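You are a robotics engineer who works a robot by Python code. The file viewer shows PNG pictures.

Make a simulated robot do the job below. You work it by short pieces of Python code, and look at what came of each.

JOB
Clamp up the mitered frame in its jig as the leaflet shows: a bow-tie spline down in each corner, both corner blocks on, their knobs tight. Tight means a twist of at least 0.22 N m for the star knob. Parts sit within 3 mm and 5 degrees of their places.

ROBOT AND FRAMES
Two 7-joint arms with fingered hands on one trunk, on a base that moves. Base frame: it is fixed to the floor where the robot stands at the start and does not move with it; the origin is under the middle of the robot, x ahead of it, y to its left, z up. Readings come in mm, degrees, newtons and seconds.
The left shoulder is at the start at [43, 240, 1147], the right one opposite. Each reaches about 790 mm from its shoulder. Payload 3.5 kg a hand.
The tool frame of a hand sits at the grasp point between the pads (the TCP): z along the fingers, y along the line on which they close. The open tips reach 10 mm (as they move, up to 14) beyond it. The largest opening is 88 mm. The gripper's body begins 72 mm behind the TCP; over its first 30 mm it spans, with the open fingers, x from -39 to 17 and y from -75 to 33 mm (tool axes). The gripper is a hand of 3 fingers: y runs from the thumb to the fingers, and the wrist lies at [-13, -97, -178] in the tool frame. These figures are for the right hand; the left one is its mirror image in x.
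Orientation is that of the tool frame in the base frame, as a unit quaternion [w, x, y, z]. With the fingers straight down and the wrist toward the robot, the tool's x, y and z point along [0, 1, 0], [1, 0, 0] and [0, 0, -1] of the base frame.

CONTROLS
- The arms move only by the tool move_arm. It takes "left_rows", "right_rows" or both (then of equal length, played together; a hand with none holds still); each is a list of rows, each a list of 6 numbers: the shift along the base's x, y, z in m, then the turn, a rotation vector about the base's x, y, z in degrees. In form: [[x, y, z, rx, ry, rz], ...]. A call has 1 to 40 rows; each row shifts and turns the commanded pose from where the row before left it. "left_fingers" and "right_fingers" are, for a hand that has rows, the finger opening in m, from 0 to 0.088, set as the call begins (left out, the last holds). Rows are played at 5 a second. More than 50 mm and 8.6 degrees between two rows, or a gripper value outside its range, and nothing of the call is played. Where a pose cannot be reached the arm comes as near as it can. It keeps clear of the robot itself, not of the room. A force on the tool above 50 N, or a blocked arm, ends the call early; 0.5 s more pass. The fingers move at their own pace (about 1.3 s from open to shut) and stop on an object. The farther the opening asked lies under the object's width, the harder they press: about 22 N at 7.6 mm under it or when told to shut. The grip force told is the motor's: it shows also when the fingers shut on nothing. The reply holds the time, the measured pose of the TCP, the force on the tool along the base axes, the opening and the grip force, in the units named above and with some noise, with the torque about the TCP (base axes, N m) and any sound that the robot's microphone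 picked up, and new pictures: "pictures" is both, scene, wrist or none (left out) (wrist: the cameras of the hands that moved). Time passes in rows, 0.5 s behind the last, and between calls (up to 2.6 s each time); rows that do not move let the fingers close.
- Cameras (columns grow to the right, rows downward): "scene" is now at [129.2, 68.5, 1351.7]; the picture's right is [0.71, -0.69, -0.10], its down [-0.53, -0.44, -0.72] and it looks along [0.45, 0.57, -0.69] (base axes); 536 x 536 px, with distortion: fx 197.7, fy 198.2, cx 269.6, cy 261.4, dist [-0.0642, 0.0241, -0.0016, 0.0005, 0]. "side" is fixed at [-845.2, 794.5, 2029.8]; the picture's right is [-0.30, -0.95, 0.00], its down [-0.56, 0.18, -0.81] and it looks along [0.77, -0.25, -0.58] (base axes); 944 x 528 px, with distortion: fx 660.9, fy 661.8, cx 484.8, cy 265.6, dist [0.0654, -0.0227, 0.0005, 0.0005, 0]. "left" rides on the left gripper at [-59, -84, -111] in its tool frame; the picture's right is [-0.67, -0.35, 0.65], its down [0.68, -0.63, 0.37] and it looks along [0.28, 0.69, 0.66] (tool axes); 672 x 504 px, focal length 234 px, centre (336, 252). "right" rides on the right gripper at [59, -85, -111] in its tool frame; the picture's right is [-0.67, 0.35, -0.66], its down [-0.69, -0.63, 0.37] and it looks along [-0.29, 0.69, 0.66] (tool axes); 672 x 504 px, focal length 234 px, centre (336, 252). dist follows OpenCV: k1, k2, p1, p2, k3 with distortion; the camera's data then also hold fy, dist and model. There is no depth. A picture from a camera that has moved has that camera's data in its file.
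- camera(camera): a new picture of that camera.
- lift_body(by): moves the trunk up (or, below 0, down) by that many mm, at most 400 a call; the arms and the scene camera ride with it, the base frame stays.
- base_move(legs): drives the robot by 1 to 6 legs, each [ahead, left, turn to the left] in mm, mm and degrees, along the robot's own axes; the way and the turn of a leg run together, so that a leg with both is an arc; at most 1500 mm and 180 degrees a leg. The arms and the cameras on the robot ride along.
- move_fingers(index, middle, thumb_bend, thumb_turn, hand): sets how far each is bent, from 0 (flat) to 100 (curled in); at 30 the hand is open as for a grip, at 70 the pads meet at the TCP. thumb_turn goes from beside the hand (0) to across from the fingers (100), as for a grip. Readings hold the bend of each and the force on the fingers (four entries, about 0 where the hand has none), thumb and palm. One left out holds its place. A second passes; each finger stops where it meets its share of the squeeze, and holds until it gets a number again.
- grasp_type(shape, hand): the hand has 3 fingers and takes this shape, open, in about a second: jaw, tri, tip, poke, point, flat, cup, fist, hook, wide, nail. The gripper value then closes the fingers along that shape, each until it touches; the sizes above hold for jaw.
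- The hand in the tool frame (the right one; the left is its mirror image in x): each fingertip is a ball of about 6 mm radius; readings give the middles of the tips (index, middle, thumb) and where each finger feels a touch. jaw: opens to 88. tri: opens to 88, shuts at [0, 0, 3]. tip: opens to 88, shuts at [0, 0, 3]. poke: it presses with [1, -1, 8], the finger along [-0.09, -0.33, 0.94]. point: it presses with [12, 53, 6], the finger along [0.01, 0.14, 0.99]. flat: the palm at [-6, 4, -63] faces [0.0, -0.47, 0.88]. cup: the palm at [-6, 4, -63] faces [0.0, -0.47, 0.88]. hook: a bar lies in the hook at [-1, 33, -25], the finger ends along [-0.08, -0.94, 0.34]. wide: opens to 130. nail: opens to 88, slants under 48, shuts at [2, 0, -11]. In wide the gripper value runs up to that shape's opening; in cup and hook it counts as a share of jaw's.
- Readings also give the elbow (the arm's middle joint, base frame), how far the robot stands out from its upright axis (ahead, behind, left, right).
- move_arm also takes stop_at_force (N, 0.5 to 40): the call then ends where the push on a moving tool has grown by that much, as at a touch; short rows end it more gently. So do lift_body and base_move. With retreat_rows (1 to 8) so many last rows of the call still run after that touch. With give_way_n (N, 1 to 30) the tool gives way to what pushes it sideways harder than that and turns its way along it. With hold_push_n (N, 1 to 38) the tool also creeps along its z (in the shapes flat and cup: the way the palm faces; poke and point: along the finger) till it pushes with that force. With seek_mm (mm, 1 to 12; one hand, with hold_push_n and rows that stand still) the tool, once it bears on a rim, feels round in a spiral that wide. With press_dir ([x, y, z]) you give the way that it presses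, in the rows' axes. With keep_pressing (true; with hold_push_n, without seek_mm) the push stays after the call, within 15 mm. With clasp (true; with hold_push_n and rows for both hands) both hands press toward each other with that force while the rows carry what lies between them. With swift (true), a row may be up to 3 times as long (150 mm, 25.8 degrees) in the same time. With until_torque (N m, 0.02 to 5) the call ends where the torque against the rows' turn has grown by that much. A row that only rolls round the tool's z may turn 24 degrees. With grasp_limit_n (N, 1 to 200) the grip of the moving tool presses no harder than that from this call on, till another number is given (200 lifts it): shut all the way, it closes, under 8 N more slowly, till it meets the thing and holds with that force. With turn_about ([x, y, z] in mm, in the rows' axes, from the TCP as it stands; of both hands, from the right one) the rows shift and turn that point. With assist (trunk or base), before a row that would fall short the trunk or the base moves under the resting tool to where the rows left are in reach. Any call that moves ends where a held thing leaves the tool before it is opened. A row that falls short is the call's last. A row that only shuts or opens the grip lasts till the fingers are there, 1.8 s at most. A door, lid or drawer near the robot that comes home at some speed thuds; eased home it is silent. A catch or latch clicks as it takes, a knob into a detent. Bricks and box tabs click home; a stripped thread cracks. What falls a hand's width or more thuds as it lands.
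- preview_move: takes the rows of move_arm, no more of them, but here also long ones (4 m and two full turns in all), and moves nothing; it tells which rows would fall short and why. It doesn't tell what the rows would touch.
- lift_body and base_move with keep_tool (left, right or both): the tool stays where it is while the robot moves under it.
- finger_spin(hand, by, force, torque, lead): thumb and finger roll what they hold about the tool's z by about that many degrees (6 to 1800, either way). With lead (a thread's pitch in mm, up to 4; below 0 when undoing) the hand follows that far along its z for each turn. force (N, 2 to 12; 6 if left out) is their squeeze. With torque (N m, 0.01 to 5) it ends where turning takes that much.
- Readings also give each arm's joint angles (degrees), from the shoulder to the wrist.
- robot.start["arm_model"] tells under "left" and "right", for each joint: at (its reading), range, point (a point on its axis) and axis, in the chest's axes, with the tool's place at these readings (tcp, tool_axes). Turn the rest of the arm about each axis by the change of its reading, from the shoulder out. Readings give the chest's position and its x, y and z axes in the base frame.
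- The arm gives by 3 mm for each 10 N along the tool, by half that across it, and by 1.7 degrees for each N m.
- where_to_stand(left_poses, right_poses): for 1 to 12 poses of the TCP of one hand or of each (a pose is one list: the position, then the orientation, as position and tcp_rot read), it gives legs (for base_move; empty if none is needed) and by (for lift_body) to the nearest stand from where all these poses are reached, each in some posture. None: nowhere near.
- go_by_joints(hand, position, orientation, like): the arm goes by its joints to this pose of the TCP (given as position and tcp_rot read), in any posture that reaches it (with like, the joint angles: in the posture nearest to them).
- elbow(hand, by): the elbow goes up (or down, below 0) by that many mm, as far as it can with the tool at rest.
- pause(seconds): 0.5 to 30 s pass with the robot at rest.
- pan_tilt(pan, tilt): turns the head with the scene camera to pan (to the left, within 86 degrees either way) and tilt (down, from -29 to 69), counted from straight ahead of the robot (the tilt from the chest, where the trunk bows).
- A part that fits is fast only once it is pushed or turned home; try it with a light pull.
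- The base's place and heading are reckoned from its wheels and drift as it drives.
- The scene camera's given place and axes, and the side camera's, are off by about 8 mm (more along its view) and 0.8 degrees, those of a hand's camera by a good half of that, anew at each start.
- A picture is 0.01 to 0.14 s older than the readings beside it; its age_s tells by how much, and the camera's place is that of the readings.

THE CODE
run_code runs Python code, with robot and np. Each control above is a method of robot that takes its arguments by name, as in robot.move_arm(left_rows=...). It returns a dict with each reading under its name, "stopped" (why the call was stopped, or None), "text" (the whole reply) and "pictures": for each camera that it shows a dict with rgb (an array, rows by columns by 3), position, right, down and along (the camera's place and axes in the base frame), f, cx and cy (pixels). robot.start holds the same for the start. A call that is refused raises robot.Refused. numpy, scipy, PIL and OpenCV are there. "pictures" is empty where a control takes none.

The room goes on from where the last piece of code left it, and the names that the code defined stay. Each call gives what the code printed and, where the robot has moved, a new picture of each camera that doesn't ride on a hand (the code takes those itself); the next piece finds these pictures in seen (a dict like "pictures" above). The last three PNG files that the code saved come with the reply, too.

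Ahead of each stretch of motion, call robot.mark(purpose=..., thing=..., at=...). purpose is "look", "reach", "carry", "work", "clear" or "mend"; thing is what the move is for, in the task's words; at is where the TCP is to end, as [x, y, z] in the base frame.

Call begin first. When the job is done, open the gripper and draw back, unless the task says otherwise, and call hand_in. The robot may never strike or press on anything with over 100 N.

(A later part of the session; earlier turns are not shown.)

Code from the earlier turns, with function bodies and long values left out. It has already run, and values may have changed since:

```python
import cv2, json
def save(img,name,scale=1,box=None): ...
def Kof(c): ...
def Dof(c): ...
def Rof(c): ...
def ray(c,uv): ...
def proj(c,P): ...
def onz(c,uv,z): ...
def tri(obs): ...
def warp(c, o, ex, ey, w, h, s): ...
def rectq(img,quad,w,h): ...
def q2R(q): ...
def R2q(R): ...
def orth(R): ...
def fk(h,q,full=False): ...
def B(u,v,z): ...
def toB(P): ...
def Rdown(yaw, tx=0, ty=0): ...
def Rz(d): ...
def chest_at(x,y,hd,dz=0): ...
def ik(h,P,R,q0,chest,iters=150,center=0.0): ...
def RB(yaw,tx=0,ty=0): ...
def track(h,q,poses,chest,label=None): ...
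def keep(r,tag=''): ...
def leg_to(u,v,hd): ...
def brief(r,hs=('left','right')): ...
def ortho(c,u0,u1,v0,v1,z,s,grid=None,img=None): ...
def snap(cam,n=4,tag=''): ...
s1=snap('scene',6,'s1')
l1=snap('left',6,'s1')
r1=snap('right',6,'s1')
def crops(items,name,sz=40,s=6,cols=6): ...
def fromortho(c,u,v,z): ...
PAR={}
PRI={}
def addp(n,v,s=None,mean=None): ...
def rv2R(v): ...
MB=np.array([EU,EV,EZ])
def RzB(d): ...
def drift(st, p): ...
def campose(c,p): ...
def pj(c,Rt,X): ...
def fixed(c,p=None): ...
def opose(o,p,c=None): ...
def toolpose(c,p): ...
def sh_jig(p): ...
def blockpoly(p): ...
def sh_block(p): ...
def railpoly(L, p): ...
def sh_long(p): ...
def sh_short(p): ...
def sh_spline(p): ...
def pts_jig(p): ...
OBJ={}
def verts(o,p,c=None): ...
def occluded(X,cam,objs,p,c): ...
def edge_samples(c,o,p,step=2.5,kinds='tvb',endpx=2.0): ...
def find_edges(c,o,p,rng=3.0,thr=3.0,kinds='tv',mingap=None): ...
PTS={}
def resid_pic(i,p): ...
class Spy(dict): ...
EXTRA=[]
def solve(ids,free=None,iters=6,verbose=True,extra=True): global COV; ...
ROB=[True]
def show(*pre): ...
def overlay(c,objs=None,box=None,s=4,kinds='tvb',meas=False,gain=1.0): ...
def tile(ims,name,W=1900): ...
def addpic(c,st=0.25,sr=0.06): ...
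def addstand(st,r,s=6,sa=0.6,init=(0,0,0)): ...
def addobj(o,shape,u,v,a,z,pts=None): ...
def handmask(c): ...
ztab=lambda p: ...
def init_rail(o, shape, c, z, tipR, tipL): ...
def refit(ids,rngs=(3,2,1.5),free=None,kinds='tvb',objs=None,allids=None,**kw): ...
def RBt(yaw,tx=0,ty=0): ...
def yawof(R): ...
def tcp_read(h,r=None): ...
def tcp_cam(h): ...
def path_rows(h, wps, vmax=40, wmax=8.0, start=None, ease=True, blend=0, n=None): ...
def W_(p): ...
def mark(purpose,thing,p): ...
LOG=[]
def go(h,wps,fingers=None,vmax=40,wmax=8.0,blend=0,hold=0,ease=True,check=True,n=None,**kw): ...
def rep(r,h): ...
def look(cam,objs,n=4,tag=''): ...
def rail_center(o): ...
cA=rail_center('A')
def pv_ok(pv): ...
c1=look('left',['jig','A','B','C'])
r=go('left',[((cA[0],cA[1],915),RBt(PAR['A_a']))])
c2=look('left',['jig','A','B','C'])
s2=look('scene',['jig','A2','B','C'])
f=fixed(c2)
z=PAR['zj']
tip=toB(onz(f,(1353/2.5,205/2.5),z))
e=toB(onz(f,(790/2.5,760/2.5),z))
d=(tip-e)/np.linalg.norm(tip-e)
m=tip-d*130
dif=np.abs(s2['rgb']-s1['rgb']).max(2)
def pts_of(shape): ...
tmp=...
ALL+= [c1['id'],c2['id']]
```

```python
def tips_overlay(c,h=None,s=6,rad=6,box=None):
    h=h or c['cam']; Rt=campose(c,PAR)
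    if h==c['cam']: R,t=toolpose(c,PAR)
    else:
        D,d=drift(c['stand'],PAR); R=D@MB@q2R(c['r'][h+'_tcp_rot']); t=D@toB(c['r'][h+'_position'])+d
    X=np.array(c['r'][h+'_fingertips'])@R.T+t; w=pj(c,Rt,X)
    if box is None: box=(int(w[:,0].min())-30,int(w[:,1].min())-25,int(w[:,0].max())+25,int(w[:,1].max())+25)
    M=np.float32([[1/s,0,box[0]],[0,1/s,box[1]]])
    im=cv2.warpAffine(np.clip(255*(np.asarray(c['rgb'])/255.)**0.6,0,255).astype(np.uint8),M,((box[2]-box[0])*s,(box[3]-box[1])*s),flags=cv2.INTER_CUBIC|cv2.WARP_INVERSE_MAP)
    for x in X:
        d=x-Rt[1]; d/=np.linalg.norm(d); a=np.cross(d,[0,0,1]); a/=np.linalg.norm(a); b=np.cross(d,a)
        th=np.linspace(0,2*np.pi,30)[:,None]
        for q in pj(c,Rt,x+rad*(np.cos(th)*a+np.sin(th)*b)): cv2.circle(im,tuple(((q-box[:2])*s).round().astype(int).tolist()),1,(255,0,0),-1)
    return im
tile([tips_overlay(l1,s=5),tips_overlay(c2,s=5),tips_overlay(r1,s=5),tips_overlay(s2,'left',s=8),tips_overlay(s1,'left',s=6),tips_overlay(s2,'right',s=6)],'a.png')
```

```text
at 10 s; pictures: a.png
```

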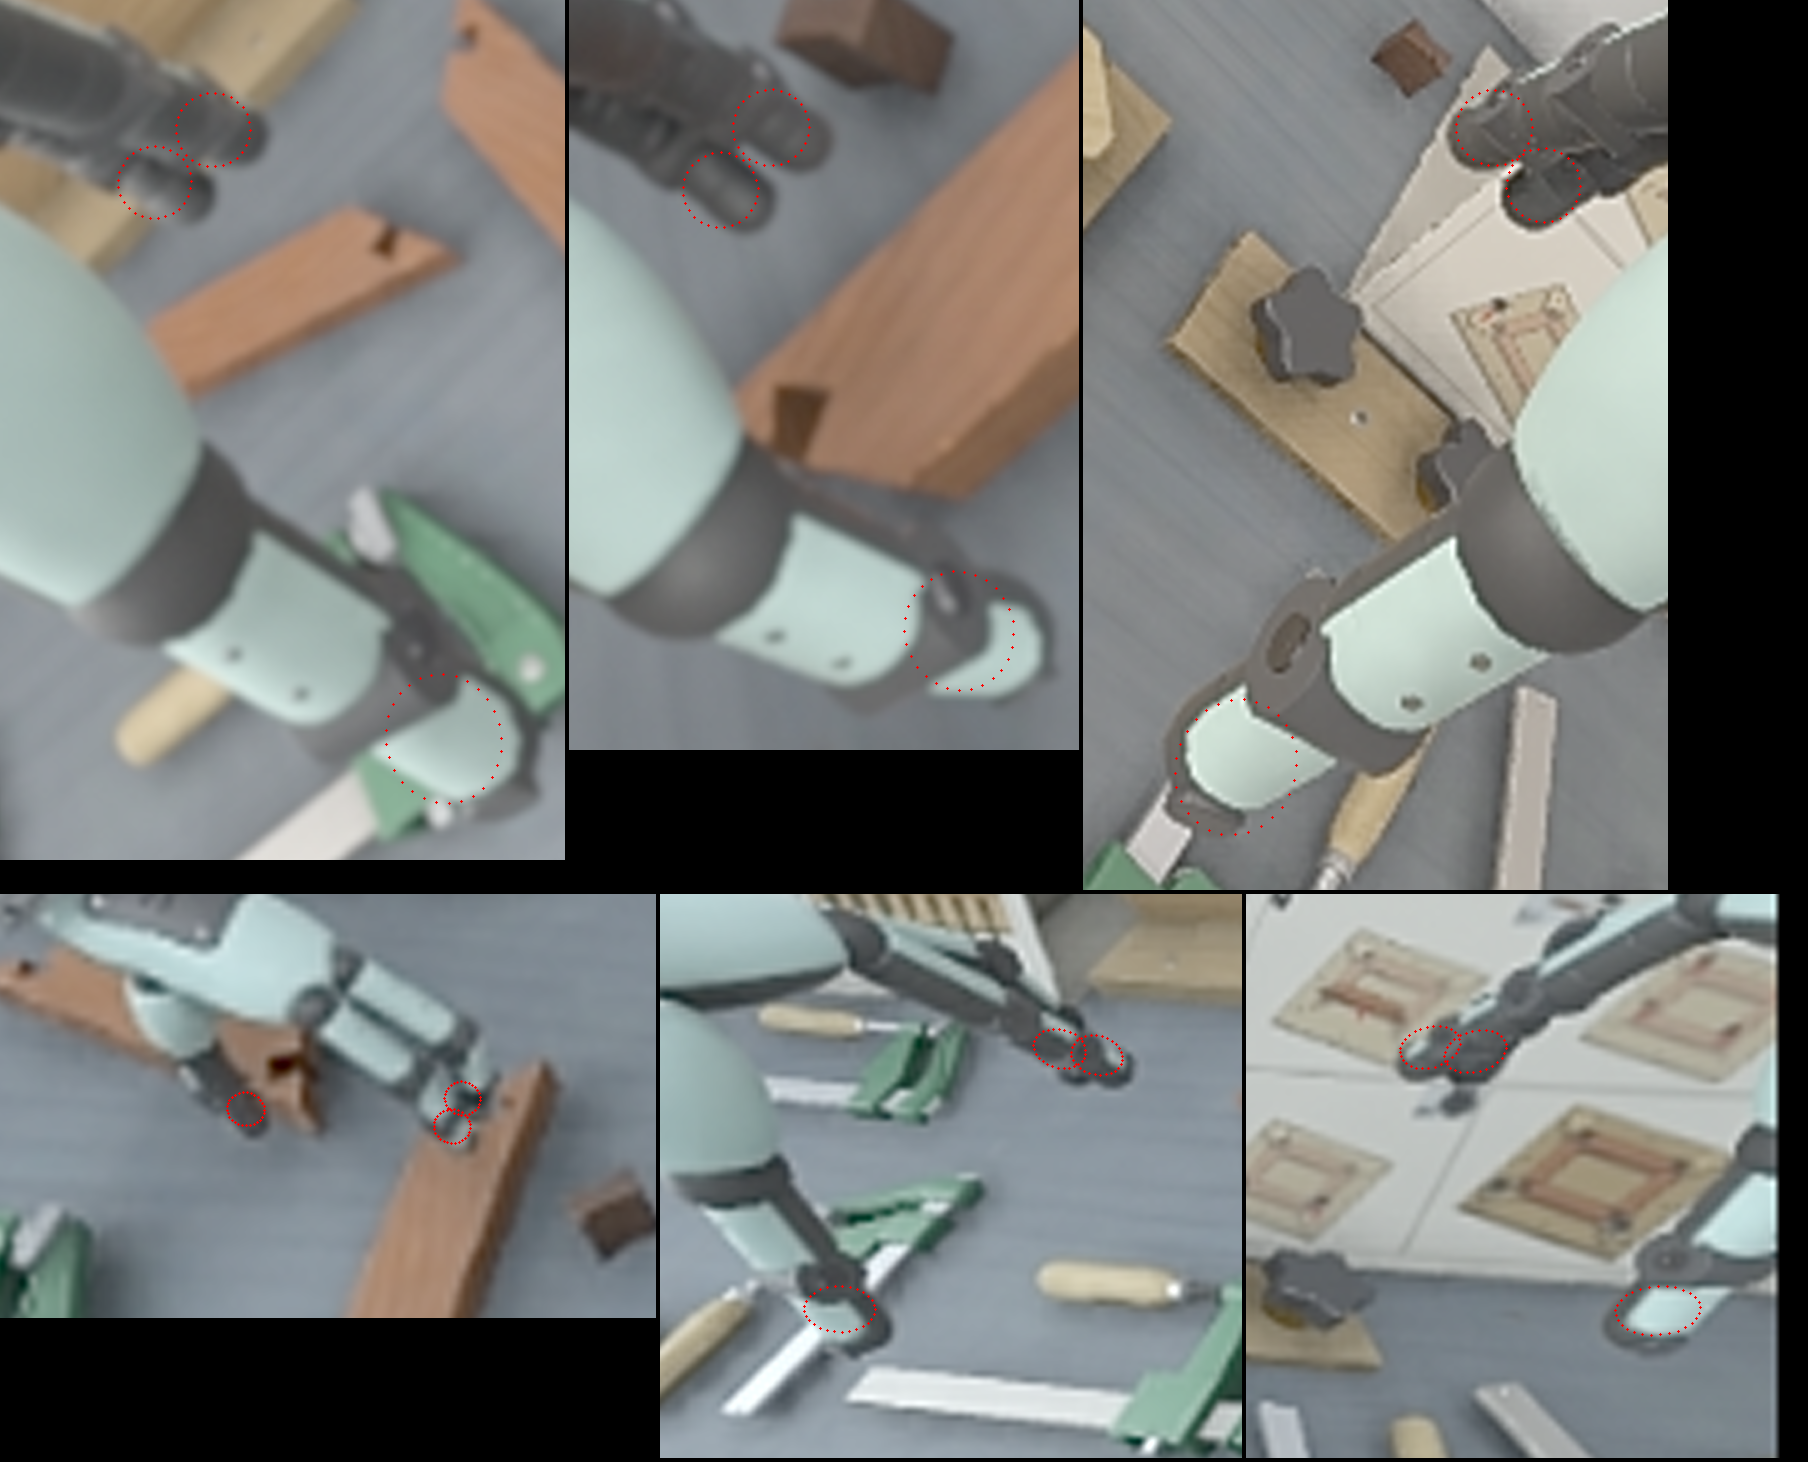

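```python
def tipcon(c,k,dpx,sig=0.8):
    R,t=toolpose(c,PAR); X=np.array(c['r'][c['cam']+'_fingertips'][k]); m=pj(c,campose(c,PAR),R@X+t)+np.array(dpx)
    def f(p):
        Rt=campose(c,p); R,t=toolpose(c,p); return (pj(c,Rt,R@X+t)-m)/sig
    return f
EXTRA[:]=[tipcon(c2,0,(24/5,6/5)),tipcon(c2,1,(18/5,8/5)),tipcon(l1,0,(19/5,4/5)),tipcon(l1,1,(27/5,9/5)),tipcon(r1,0,(-6/5,5/5)),tipcon(r1,1,(-5/5,7/5))]
for k in('left','right'): PRI[k+'_tz']=(0,7); PRI[k+'_tx']=(0,4); PRI[k+'_ty']=(0,4)
PRI['scene_tz']=(0,10)
for n,v in dict(jW=390,jD=330,rL=260,rS=200).items(): PRI[n]=(v,0.5)
refit(ALL,(1.5,))
show('left','right','scene','st0','j','a','b','t','z','rL','rS','rW','rT','sl','A','B','C')
print([f(PAR).round(1).tolist() for f in EXTRA])
tile([tips_overlay(l1,s=5),tips_overlay(c2,s=5),tips_overlay(r1,s=5),tips_overlay(s2,'left',s=8),tips_overlay(s1,'left',s=6),tips_overlay(s2,'right',s=6)],'a.png')
```

```text
rms {0: (331, 0.14), 1: (112, 0.13), 2: (478, 0.14), 8: (304, 0.12), 9: (445, 0.16), 10: (295, 0.15), 11: (633, 0.12), 12: (622, 0.17)}
left_tx 4.01(0.36)  left_ty -1.83(0.36)  left_tz -9.49(0.68)  left_rx 0.38(0.07)  left_ry 0.21(0.05)  left_rz -0.21(0.06)
right_tx -2.32(0.62)  right_ty -0.10(0.47)  right_tz -6.64(0.96)  right_rx 0.52(0.09)  right_ry 0.70(0.11)  right_rz 0.05(0.07)
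scene_tx -3.18(0.98)  scene_ty -1.22(1.15)  scene_tz -4.55(0.70)  scene_rx -0.14(0.11)  scene_ry 0.01(0.09)  scene_rz 1.11(0.08)
st0_u 1.14(0.71)  st0_v 1.49(0.45)  st0_a 0.07(0.06)
jW 390.07(0.31)  jD 329.97(0.31)  jT 15.75(0.20)  jI 24.71(0.21)  jig_u 187.80(0.42)  jig_v 159.35(0.64)  jig_a -0.32(0.08)
aX 130.16(0.20)  aY 100.43(0.24)
bH 19.80(0.17)  bW 52.43(0.25)  bN 20.23(0.40)  bL 53.68(0.33)  bC 8.31(0.57)  bS 28.17(0.36)
tX 150.40(0.43)  tY 120.11(0.43)  tH 28.06(0.96)
zj 875.98(0.57)
rL 260.09(0.42)
rS 200.18(0.37)
rW 40.20(0.11)
rT 16.60(0.19)
slP 28.41(0.14)  slA 9.45(0.34)  slB 15.06(0.42)  slD 13.15(0.15)
A_u -282.95(0.39)  A_v 179.38(0.50)  A_a -86.24(0.14)  A2_u -259.35(0.41)  A2_v 118.56(0.53)  A2_a -85.23(0.11)
B_u -66.70(0.38)  B_v 197.19(0.48)  B_a -96.34(0.13)
C_u -455.56(0.53)  C_v 242.28(0.55)  C_a 162.19(0.15)
[[-0.9, 0.5], [0.7, -0.2], [0.2, 1.1], [-1.7, -0.4], [-0.1, 0.6], [-0.5, -0.2]]
at 10 s; pictures: a.png
```

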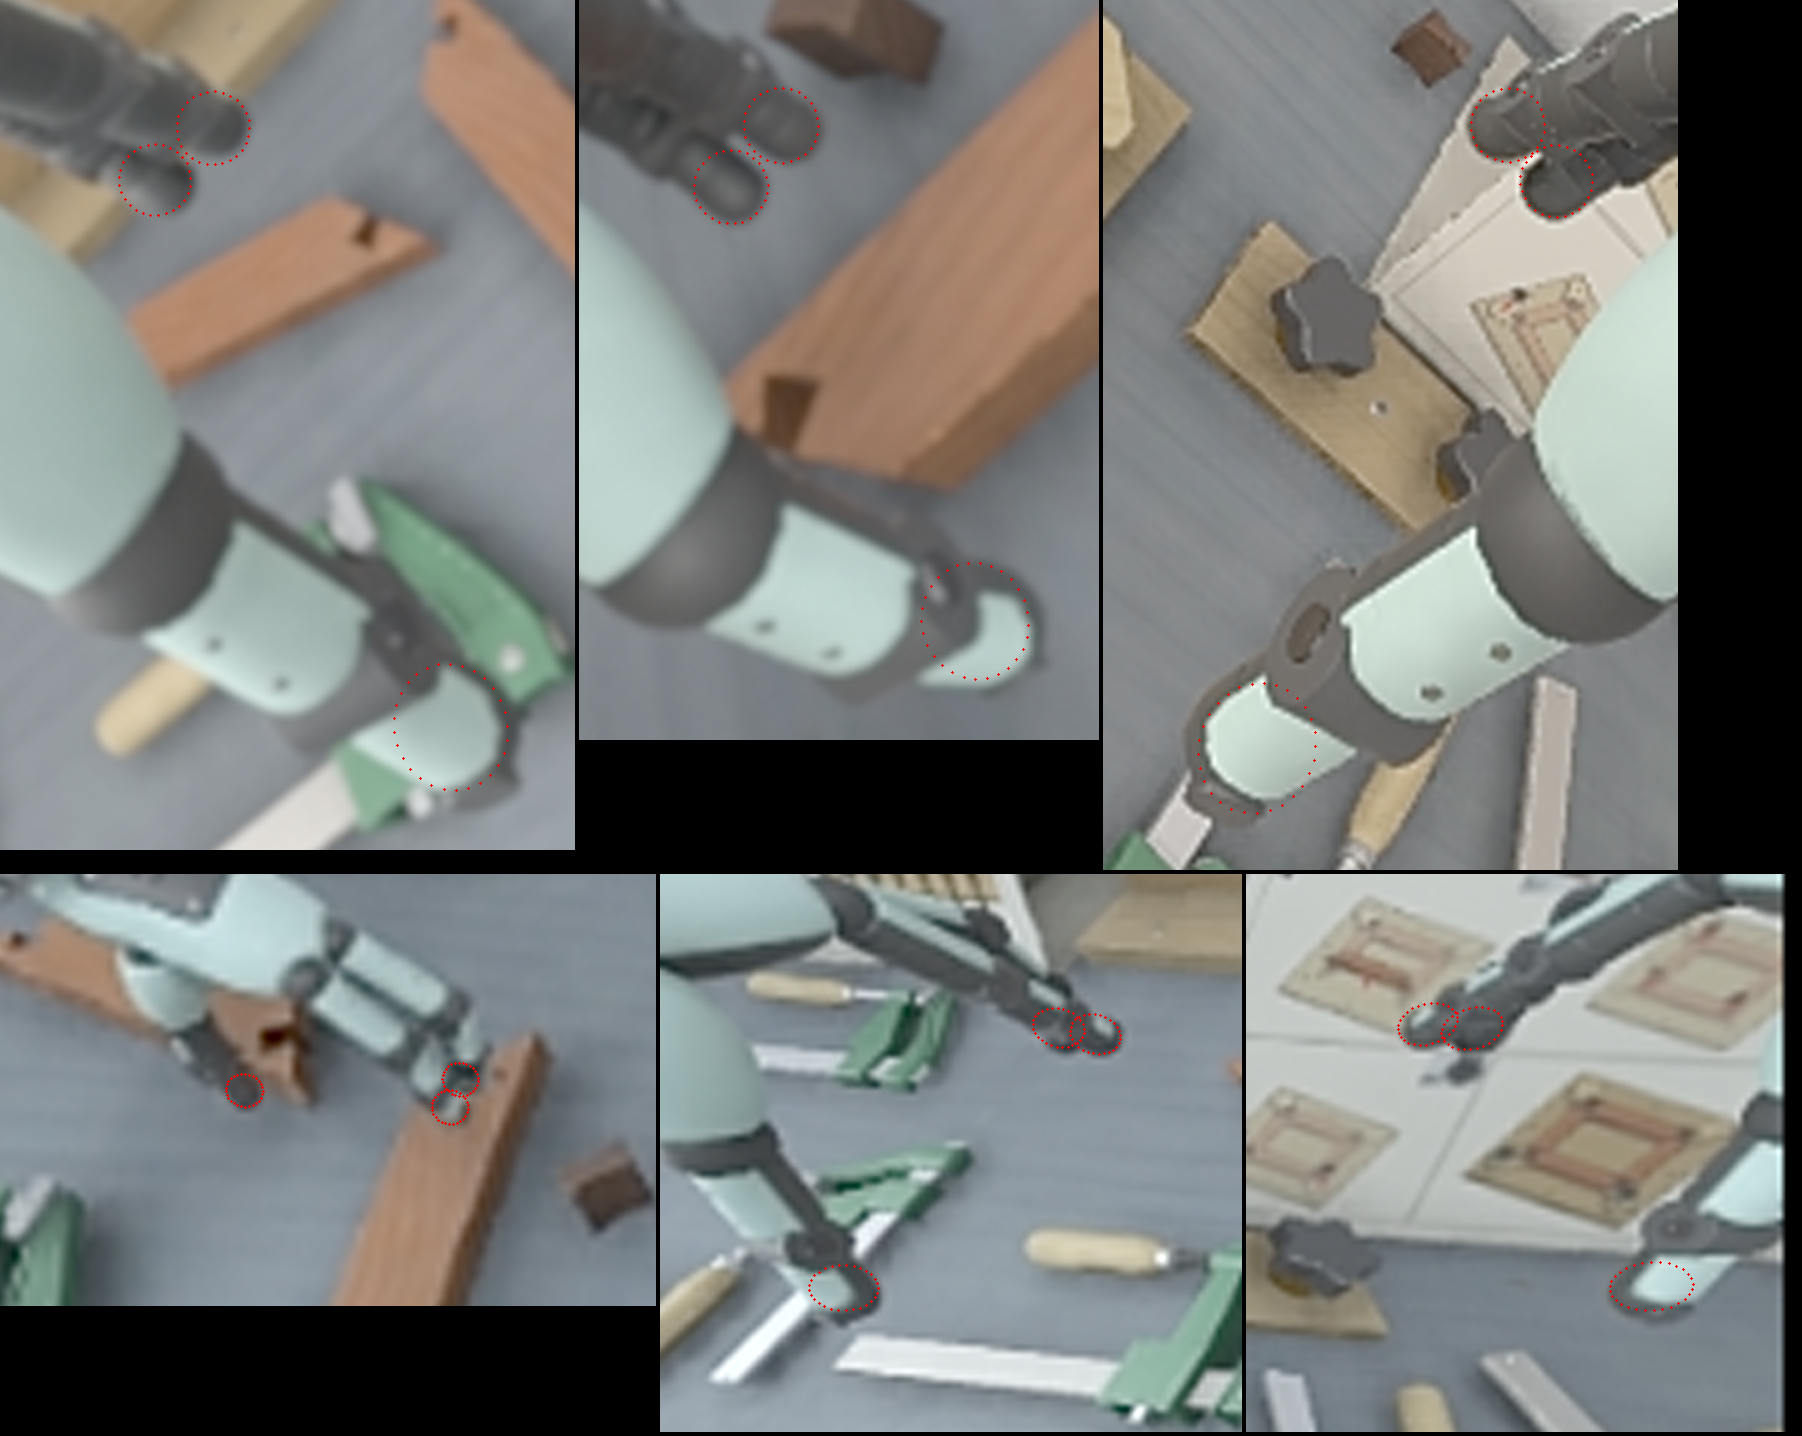

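```python
CUR=tcp_cam
cA=rail_center('A2'); ya=PAR['A2_a']; print(cA)
mark('reach','long rail of the frame',(cA[0],cA[1],872.5))
r=go('left',[((cA[0],cA[1],900),RBt(ya)),((cA[0],cA[1],872.5),None,14)],fingers=62,blend=0.7,vmax=30)
c3=look('left',['jig','A2','B','C']); print(r['left_fingertips'])
tile([overlay(c3,box=(0,0,672,504),s=2.5)],'a.png')
```

```text
[-279.38  116.89  860.23]
t 11.7 left p [-279.9  119.2  870.9] yaw -85.28 zax [ 0.01 -0.  ] | cam [-280.   117.8  873.1] -85.45 | F [ 0.3  0.1 -0.7] T [-0.03  0.01 -0.04] w 61.9 g 0.2 q [ 16  71  -9 101 134 -94 -42] stopped None
  >> left joints allow a turn about the tool's z of: [200.0, -150.0]
[[-5.3, 37.4, 2.4], [8.3, 36.3, 2.6], [-0.2, -38.6, 3.5]]
at 12 s; pictures: scene, side, a.png
```

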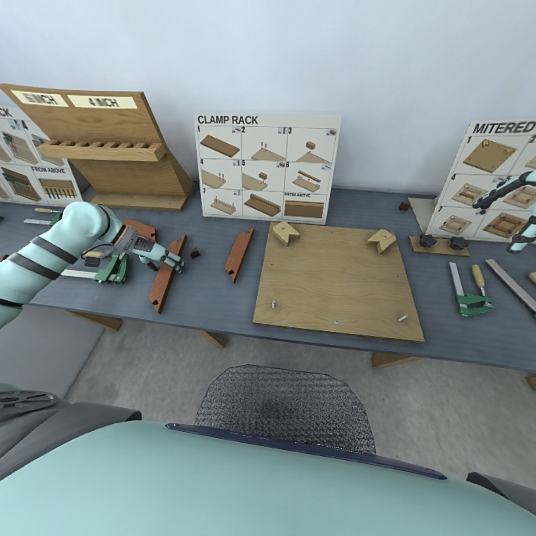

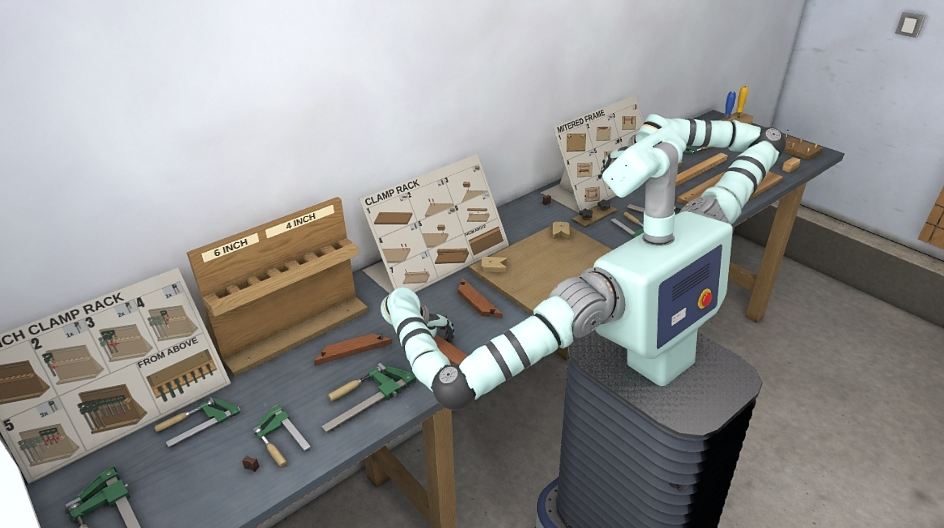

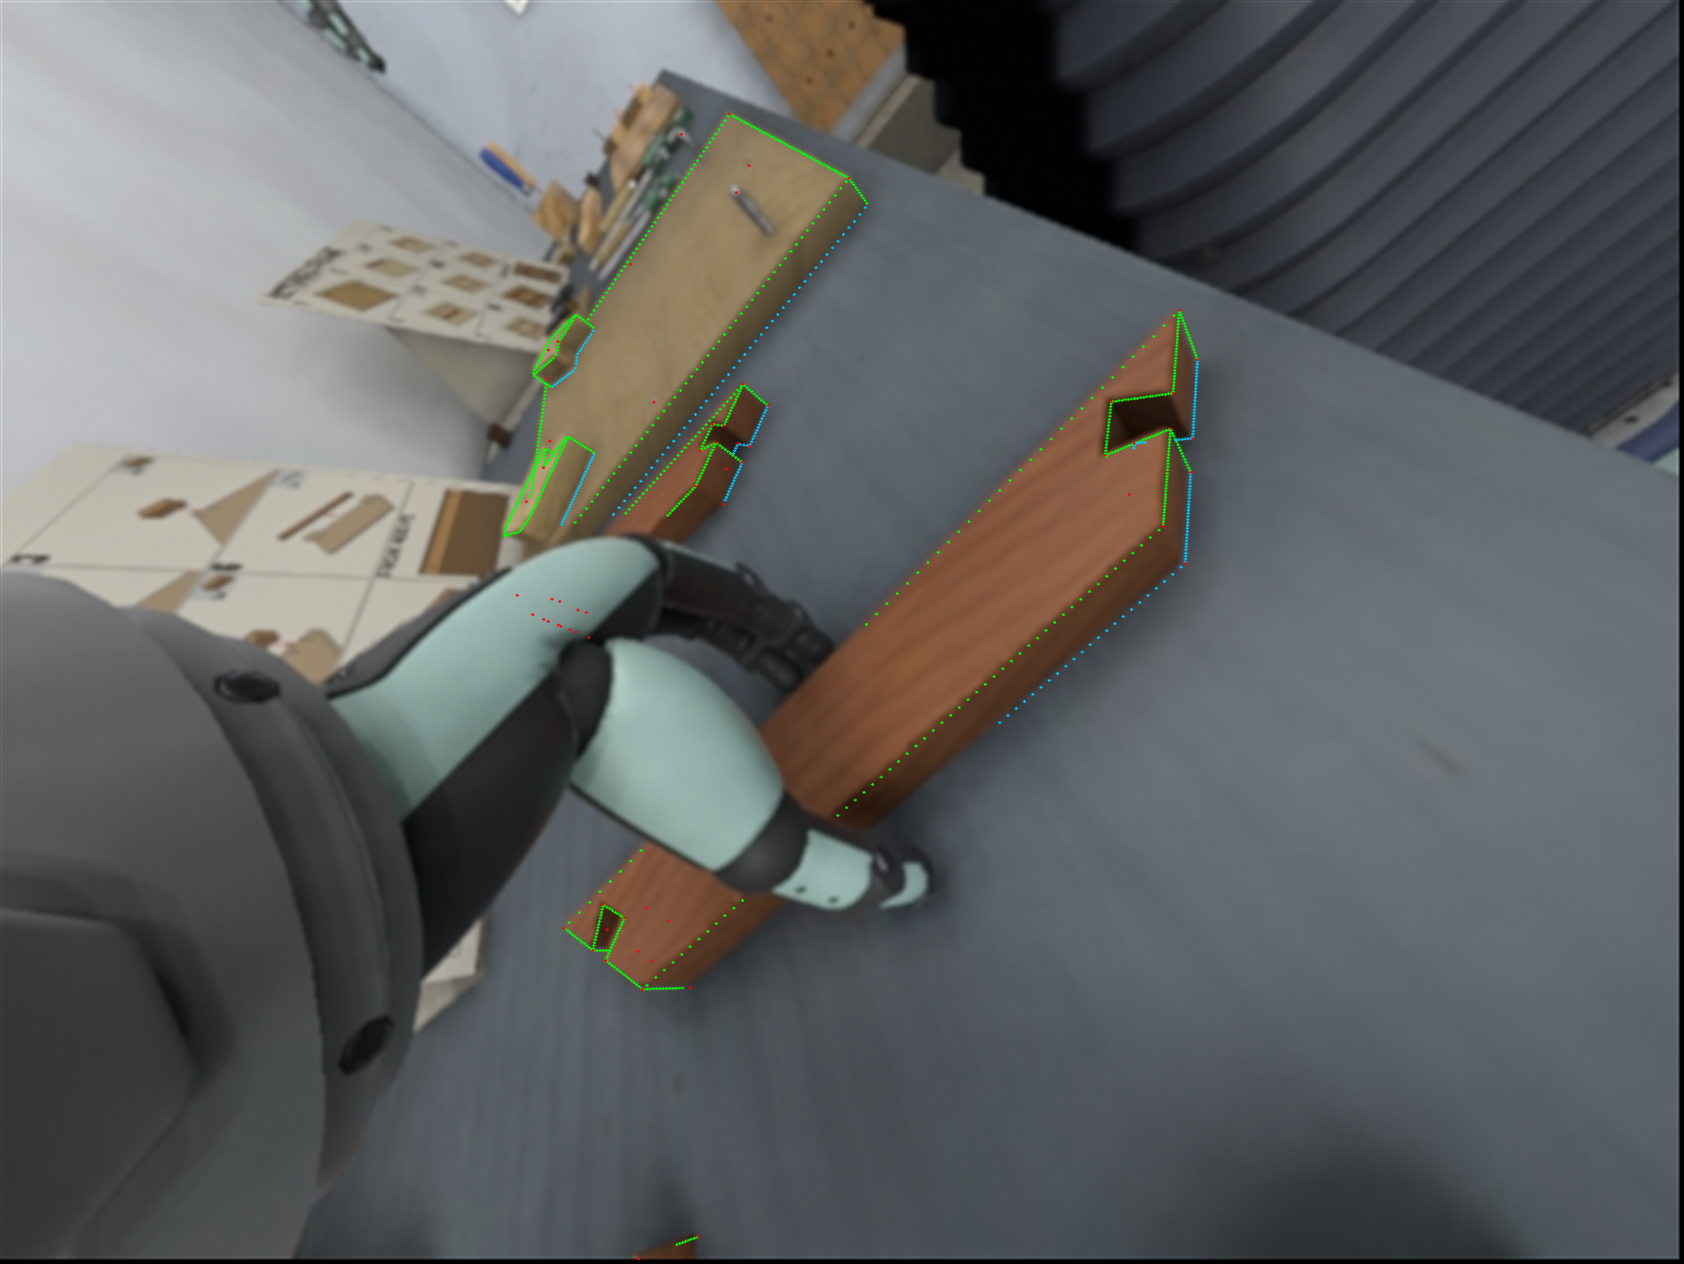

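```python
def grip(h,w,n=1,**kw):
    r=robot.move_arm(**{h+'_rows':[[0.]*6]*n,h+'_fingers':w/1000},**kw); keep(r); LOG.append(r); rep(r,h)
    print('  tips',r[h+'_fingertips'],'ff',r[h+'_finger forces']); return r
r=grip('left',0)
print(r['text'])
ALL.append(c3['id']); refit([c3['id']],(1.5,),allids=ALL)
def addheld(o,shape,c,src):
    # start the in-hand pose from where the thing lay
    campose(c,PAR); Rt,t=toolpose(c,PAR); Ro,to=opose(src,PAR,c); Rl=Rt.T@Ro@np.diag([1,-1,-1.]); tl=Rt.T@(to-t)
    OBJ[o]=dict(shape=shape,z=None,pts=pts_of(shape))
    addp(o+'_u',tl[0],5);addp(o+'_v',tl[1],5);addp(o+'_z',tl[2],3);addp(o+'_a',np.degrees(np.arctan2(Rl[1,0],Rl[0,0])),5);addp(o+'_rx',0,4);addp(o+'_ry',0,4)
c4=look('left',['jig','hA','B']); addheld('hA',sh_long,c4,'A2'); show('hA')
own=lambda *pre:(lambda n:n.startswith(pre))
refit([c4['id']],(4,2,1.5),free=own('hA_','p%d_'%c4['id'])); show('hA')
tile([overlay(c4,['hA'],s=3.5)],'a.png')
```

```text
t 13.6 left p [-279.8  119.   870.8] yaw -85.28 zax [ 0.01 -0.  ] | cam [-279.9  117.6  873. ] -85.46 | F [ 0.3  0.1 -0.5] T [ 0.01 -0.03  0.01] w 29.8 g 22.0 q [ 16  71  -9 101 134 -94 -42] stopped None
  >> left_mean force: [0.05, -0.13, 0.03]
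  >> left_touch: [[-3.4, 18.6, 2.9], [9.2, 18.2, 3.0], [0.7, -21.5, 2.5]]
  >> right_mean force: [0.16, 0.12, 0.01]
  >> left joints allow a turn about the tool's z of: [200.0, -150.0]
  tips [[-3.9, 21.3, 3.4], [9.3, 21.7, 4.5], [0.2, -24.6, 3.0]] ff [13.9, 7.7, 0.0, 0.0, 21.3, 0.0]
time: 13.6
left_position: [394.6, 530.0, 870.8]
left_tcp_rot: [0.003, 0.97, 0.242, 0.0]
left_ft_force: [0.2, -0.2, -0.5]
left_mean force: [0.05, -0.13, 0.03]
left_torque: [-0.02, -0.02, 0.01]
left_width: 29.8
left_grasp_force: 22.0
left_shape: jaw
left_bend: [56.0, 55.0, 55.0, 100.0]
left_finger forces: [13.9, 7.7, 0.0, 0.0, 21.3, 0.0]
left_fingertips: [[-3.9, 21.3, 3.4], [9.3, 21.7, 4.5], [0.2, -24.6, 3.0]]
left_touch: [[-3.4, 18.6, 2.9], [9.2, 18.2, 3.0], [0.7, -21.5, 2.5]]
left_joint angles: [16.1, 71.2, -8.7, 101.0, 134.5, -94.2, -41.9]
left_elbow: [77.1, 568.2, 1044.1]
right_position: [673.5, -84.7, 1103.4]
right_tcp_rot: [0.0, 0.549, 0.836, -0.001]
right_ft_force: [0.4, -0.4, 0.0]
right_mean force: [0.16, 0.12, 0.01]
right_torque: [0.0, 0.0, 0.01]
right_width: 87.7
right_grasp_force: 0.0
right_shape: jaw
right_bend: [30.0, 30.0, 30.0, 97.0]
right_finger forces: [0.0, 0.1, 0.1, 0.0, 0.0, 0.0]
right_fingertips: [[4.8, 49.7, 2.1], [-8.5, 50.2, 3.2], [-1.1, -50.0, 1.1]]
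right_joint angles: [65.6, 110.1, -36.3, 132.4, -112.8, 80.1, -151.2]
right_elbow: [465.3, -395.2, 1258.4]
left joints allow a turn about the tool's z of: [200.0, -150.0]
trunk travel left (down, up): [-225.0, 230.0]
robot x, y, heading: [167.4, 40.6, 23.6]
stands out: [475.0, 262.0, 589.0, 594.0]
chest position: [183.2, 47.8, 1148.2]
chest axes: [[0.9084, 0.3933, -0.1418], [-0.3974, 0.9177, -0.0002], [0.13, 0.0565, 0.9899]]
head pan, tilt: [8.0, 47.9]
rms {0: (331, 0.13), 1: (112, 0.13), 2: (478, 0.15), 8: (304, 0.12), 9: (445, 0.16), 10: (295, 0.15), 11: (633, 0.13), 12: (622, 0.17), 15: (488, 0.18)}
hA_u -0.68(0.00)  hA_v 20.44(0.00)  hA_z 12.61(0.00)  hA_a 179.74(0.00)  hA_rx 0.00(0.00)  hA_ry 0.00(0.00)
rms {16: (537, 0.17)}
hA_u -0.38(0.12)  hA_v 18.92(0.16)  hA_z 12.36(0.16)  hA_a 179.41(0.11)  hA_rx 0.43(0.24)  hA_ry 0.16(0.13)
at 14 s; pictures: scene, side, a.png
```

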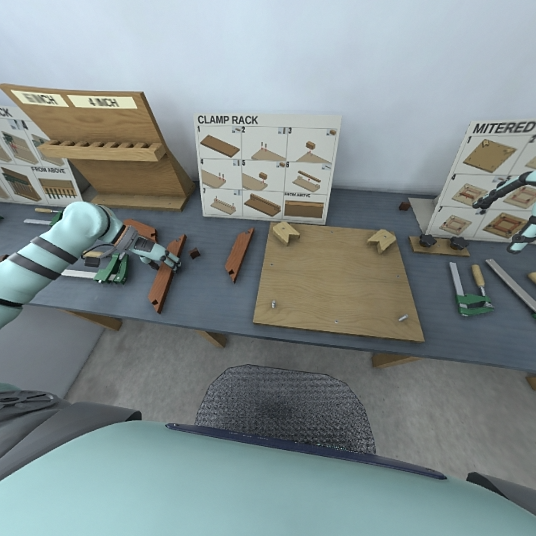

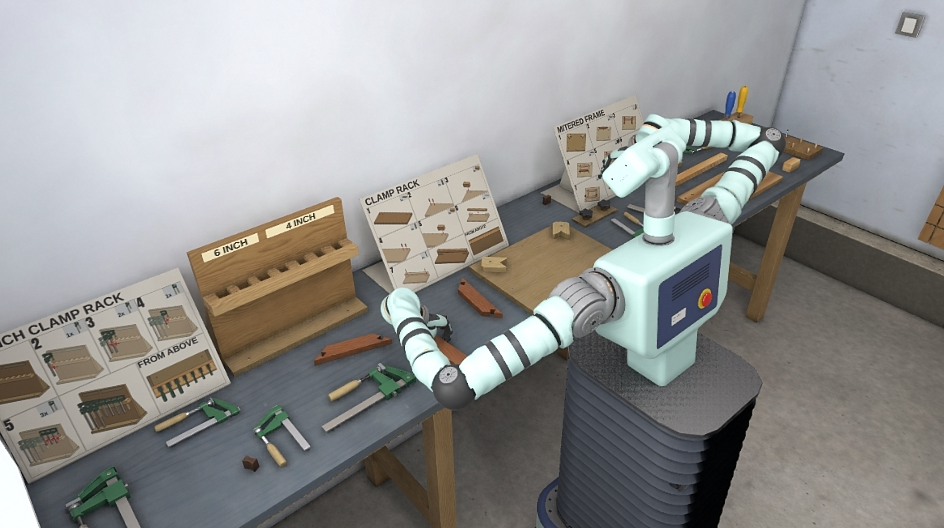

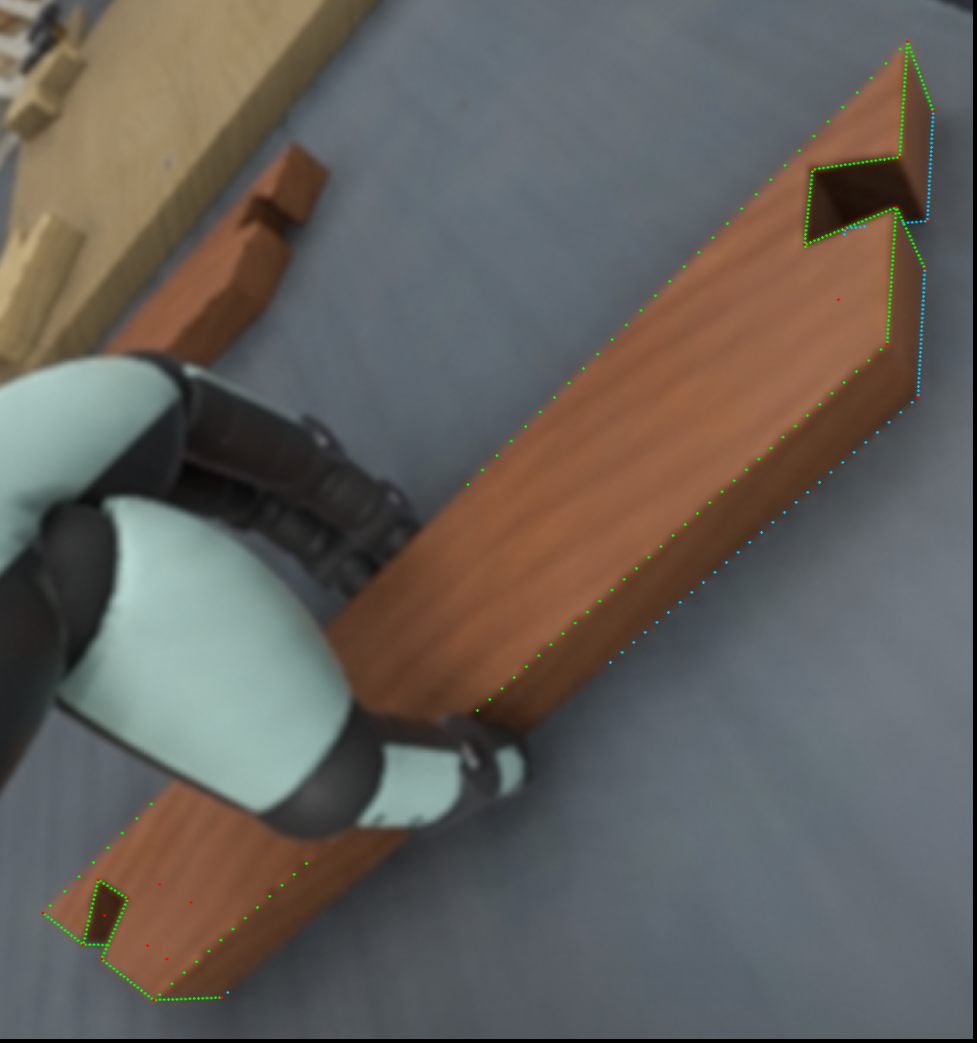

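```python
def jig2b(x,y,a=0,z=0):
    R,t=opose('jig',PAR); return R@RzB(a),t+R@np.array([x,y,z])
def tool_for(o,Ro,to):
    p=PAR; Rl=rv2R(np.radians([p[o+'_rx'],p[o+'_ry'],0]))@RzB(p[o+'_a'])@np.diag([1,-1,-1.]); tl=np.array([p[o+'_u'],p[o+'_v'],p[o+'_z']])
    Rt=Ro@Rl.T; return to-Rt@tl,Rt
def in_jig(o,c):
    R,t=opose(o,PAR,c); Rj,tj=opose('jig',PAR); Rl=Rj.T@R; tl=Rj.T@(t-tj)
    return 'pos %s yaw %.2f tilt %s'%(tl.round(2),np.degrees(np.arctan2(Rl[1,0],Rl[0,0])),np.degrees(Rl[:2,2]).round(2))
pT,RT=tool_for('hA',*jig2b(0,100,0,0)); print(pT,yawof(RT))
R_,p_=CUR('left')
mark('carry','long rail of the frame',pT)
r=go('left',[(p_+[0,0,40],None,25),((-200,135,945),RBt(-72)),((110,215,945),RBt(-10)),(pT+[0,-1,28],RT)],blend=1.0,vmax=42)
c5=look('left',['jig','hA']); r5=look('right',['jig'])
refit([c5['id']],(4,2,1.5),free=own('hA_','p%d_'%c5['id'])); show('hA','p%d_'%c5['id']); print(in_jig('hA',c5))
tile([overlay(c5,box=(0,0,672,504),s=2.5)],'a.png'); tile([overlay(r5,box=(0,0,400,504),s=2.5)],'b.png')
```

```text
[187.54 240.28 888.61] -0.8864531221290107
t 17.2 left p [186.4 239.6 914.7] yaw -0.30 zax [0.   0.01] | cam [185.6 240.7 915.3] -0.32 | F [-1.  -0.3 -0.4] T [-0.01  0.01 -0.01] w 29.1 g 21.8 q [  79    9  -61   82   67 -114  115] stopped None
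  >> left_touch: [[-4.2, 17.6, 3.1], [8.5, 18.6, 4.1], [-0.3, -22.2, 2.0]]
  >> left joints allow a turn about the tool's z of: [120.0, -50.0]
rms {17: (432, 0.26)}
hA_u -0.15(0.12)  hA_v 18.22(0.16)  hA_z 13.04(0.16)  hA_a 179.37(0.12)  hA_rx 1.27(0.24)  hA_ry 0.06(0.14)
p17_tx 0.50(0.17)  p17_ty -0.68(0.15)  p17_tz -0.28(0.13)  p17_rx -0.17(0.04)  p17_ry -0.07(0.03)  p17_rz -0.01(0.04)
pos [-1.63 98.64 25.27] yaw 0.59 tilt [-0.26  1.09]
at 17 s; pictures: scene, side, a.png, b.png
```

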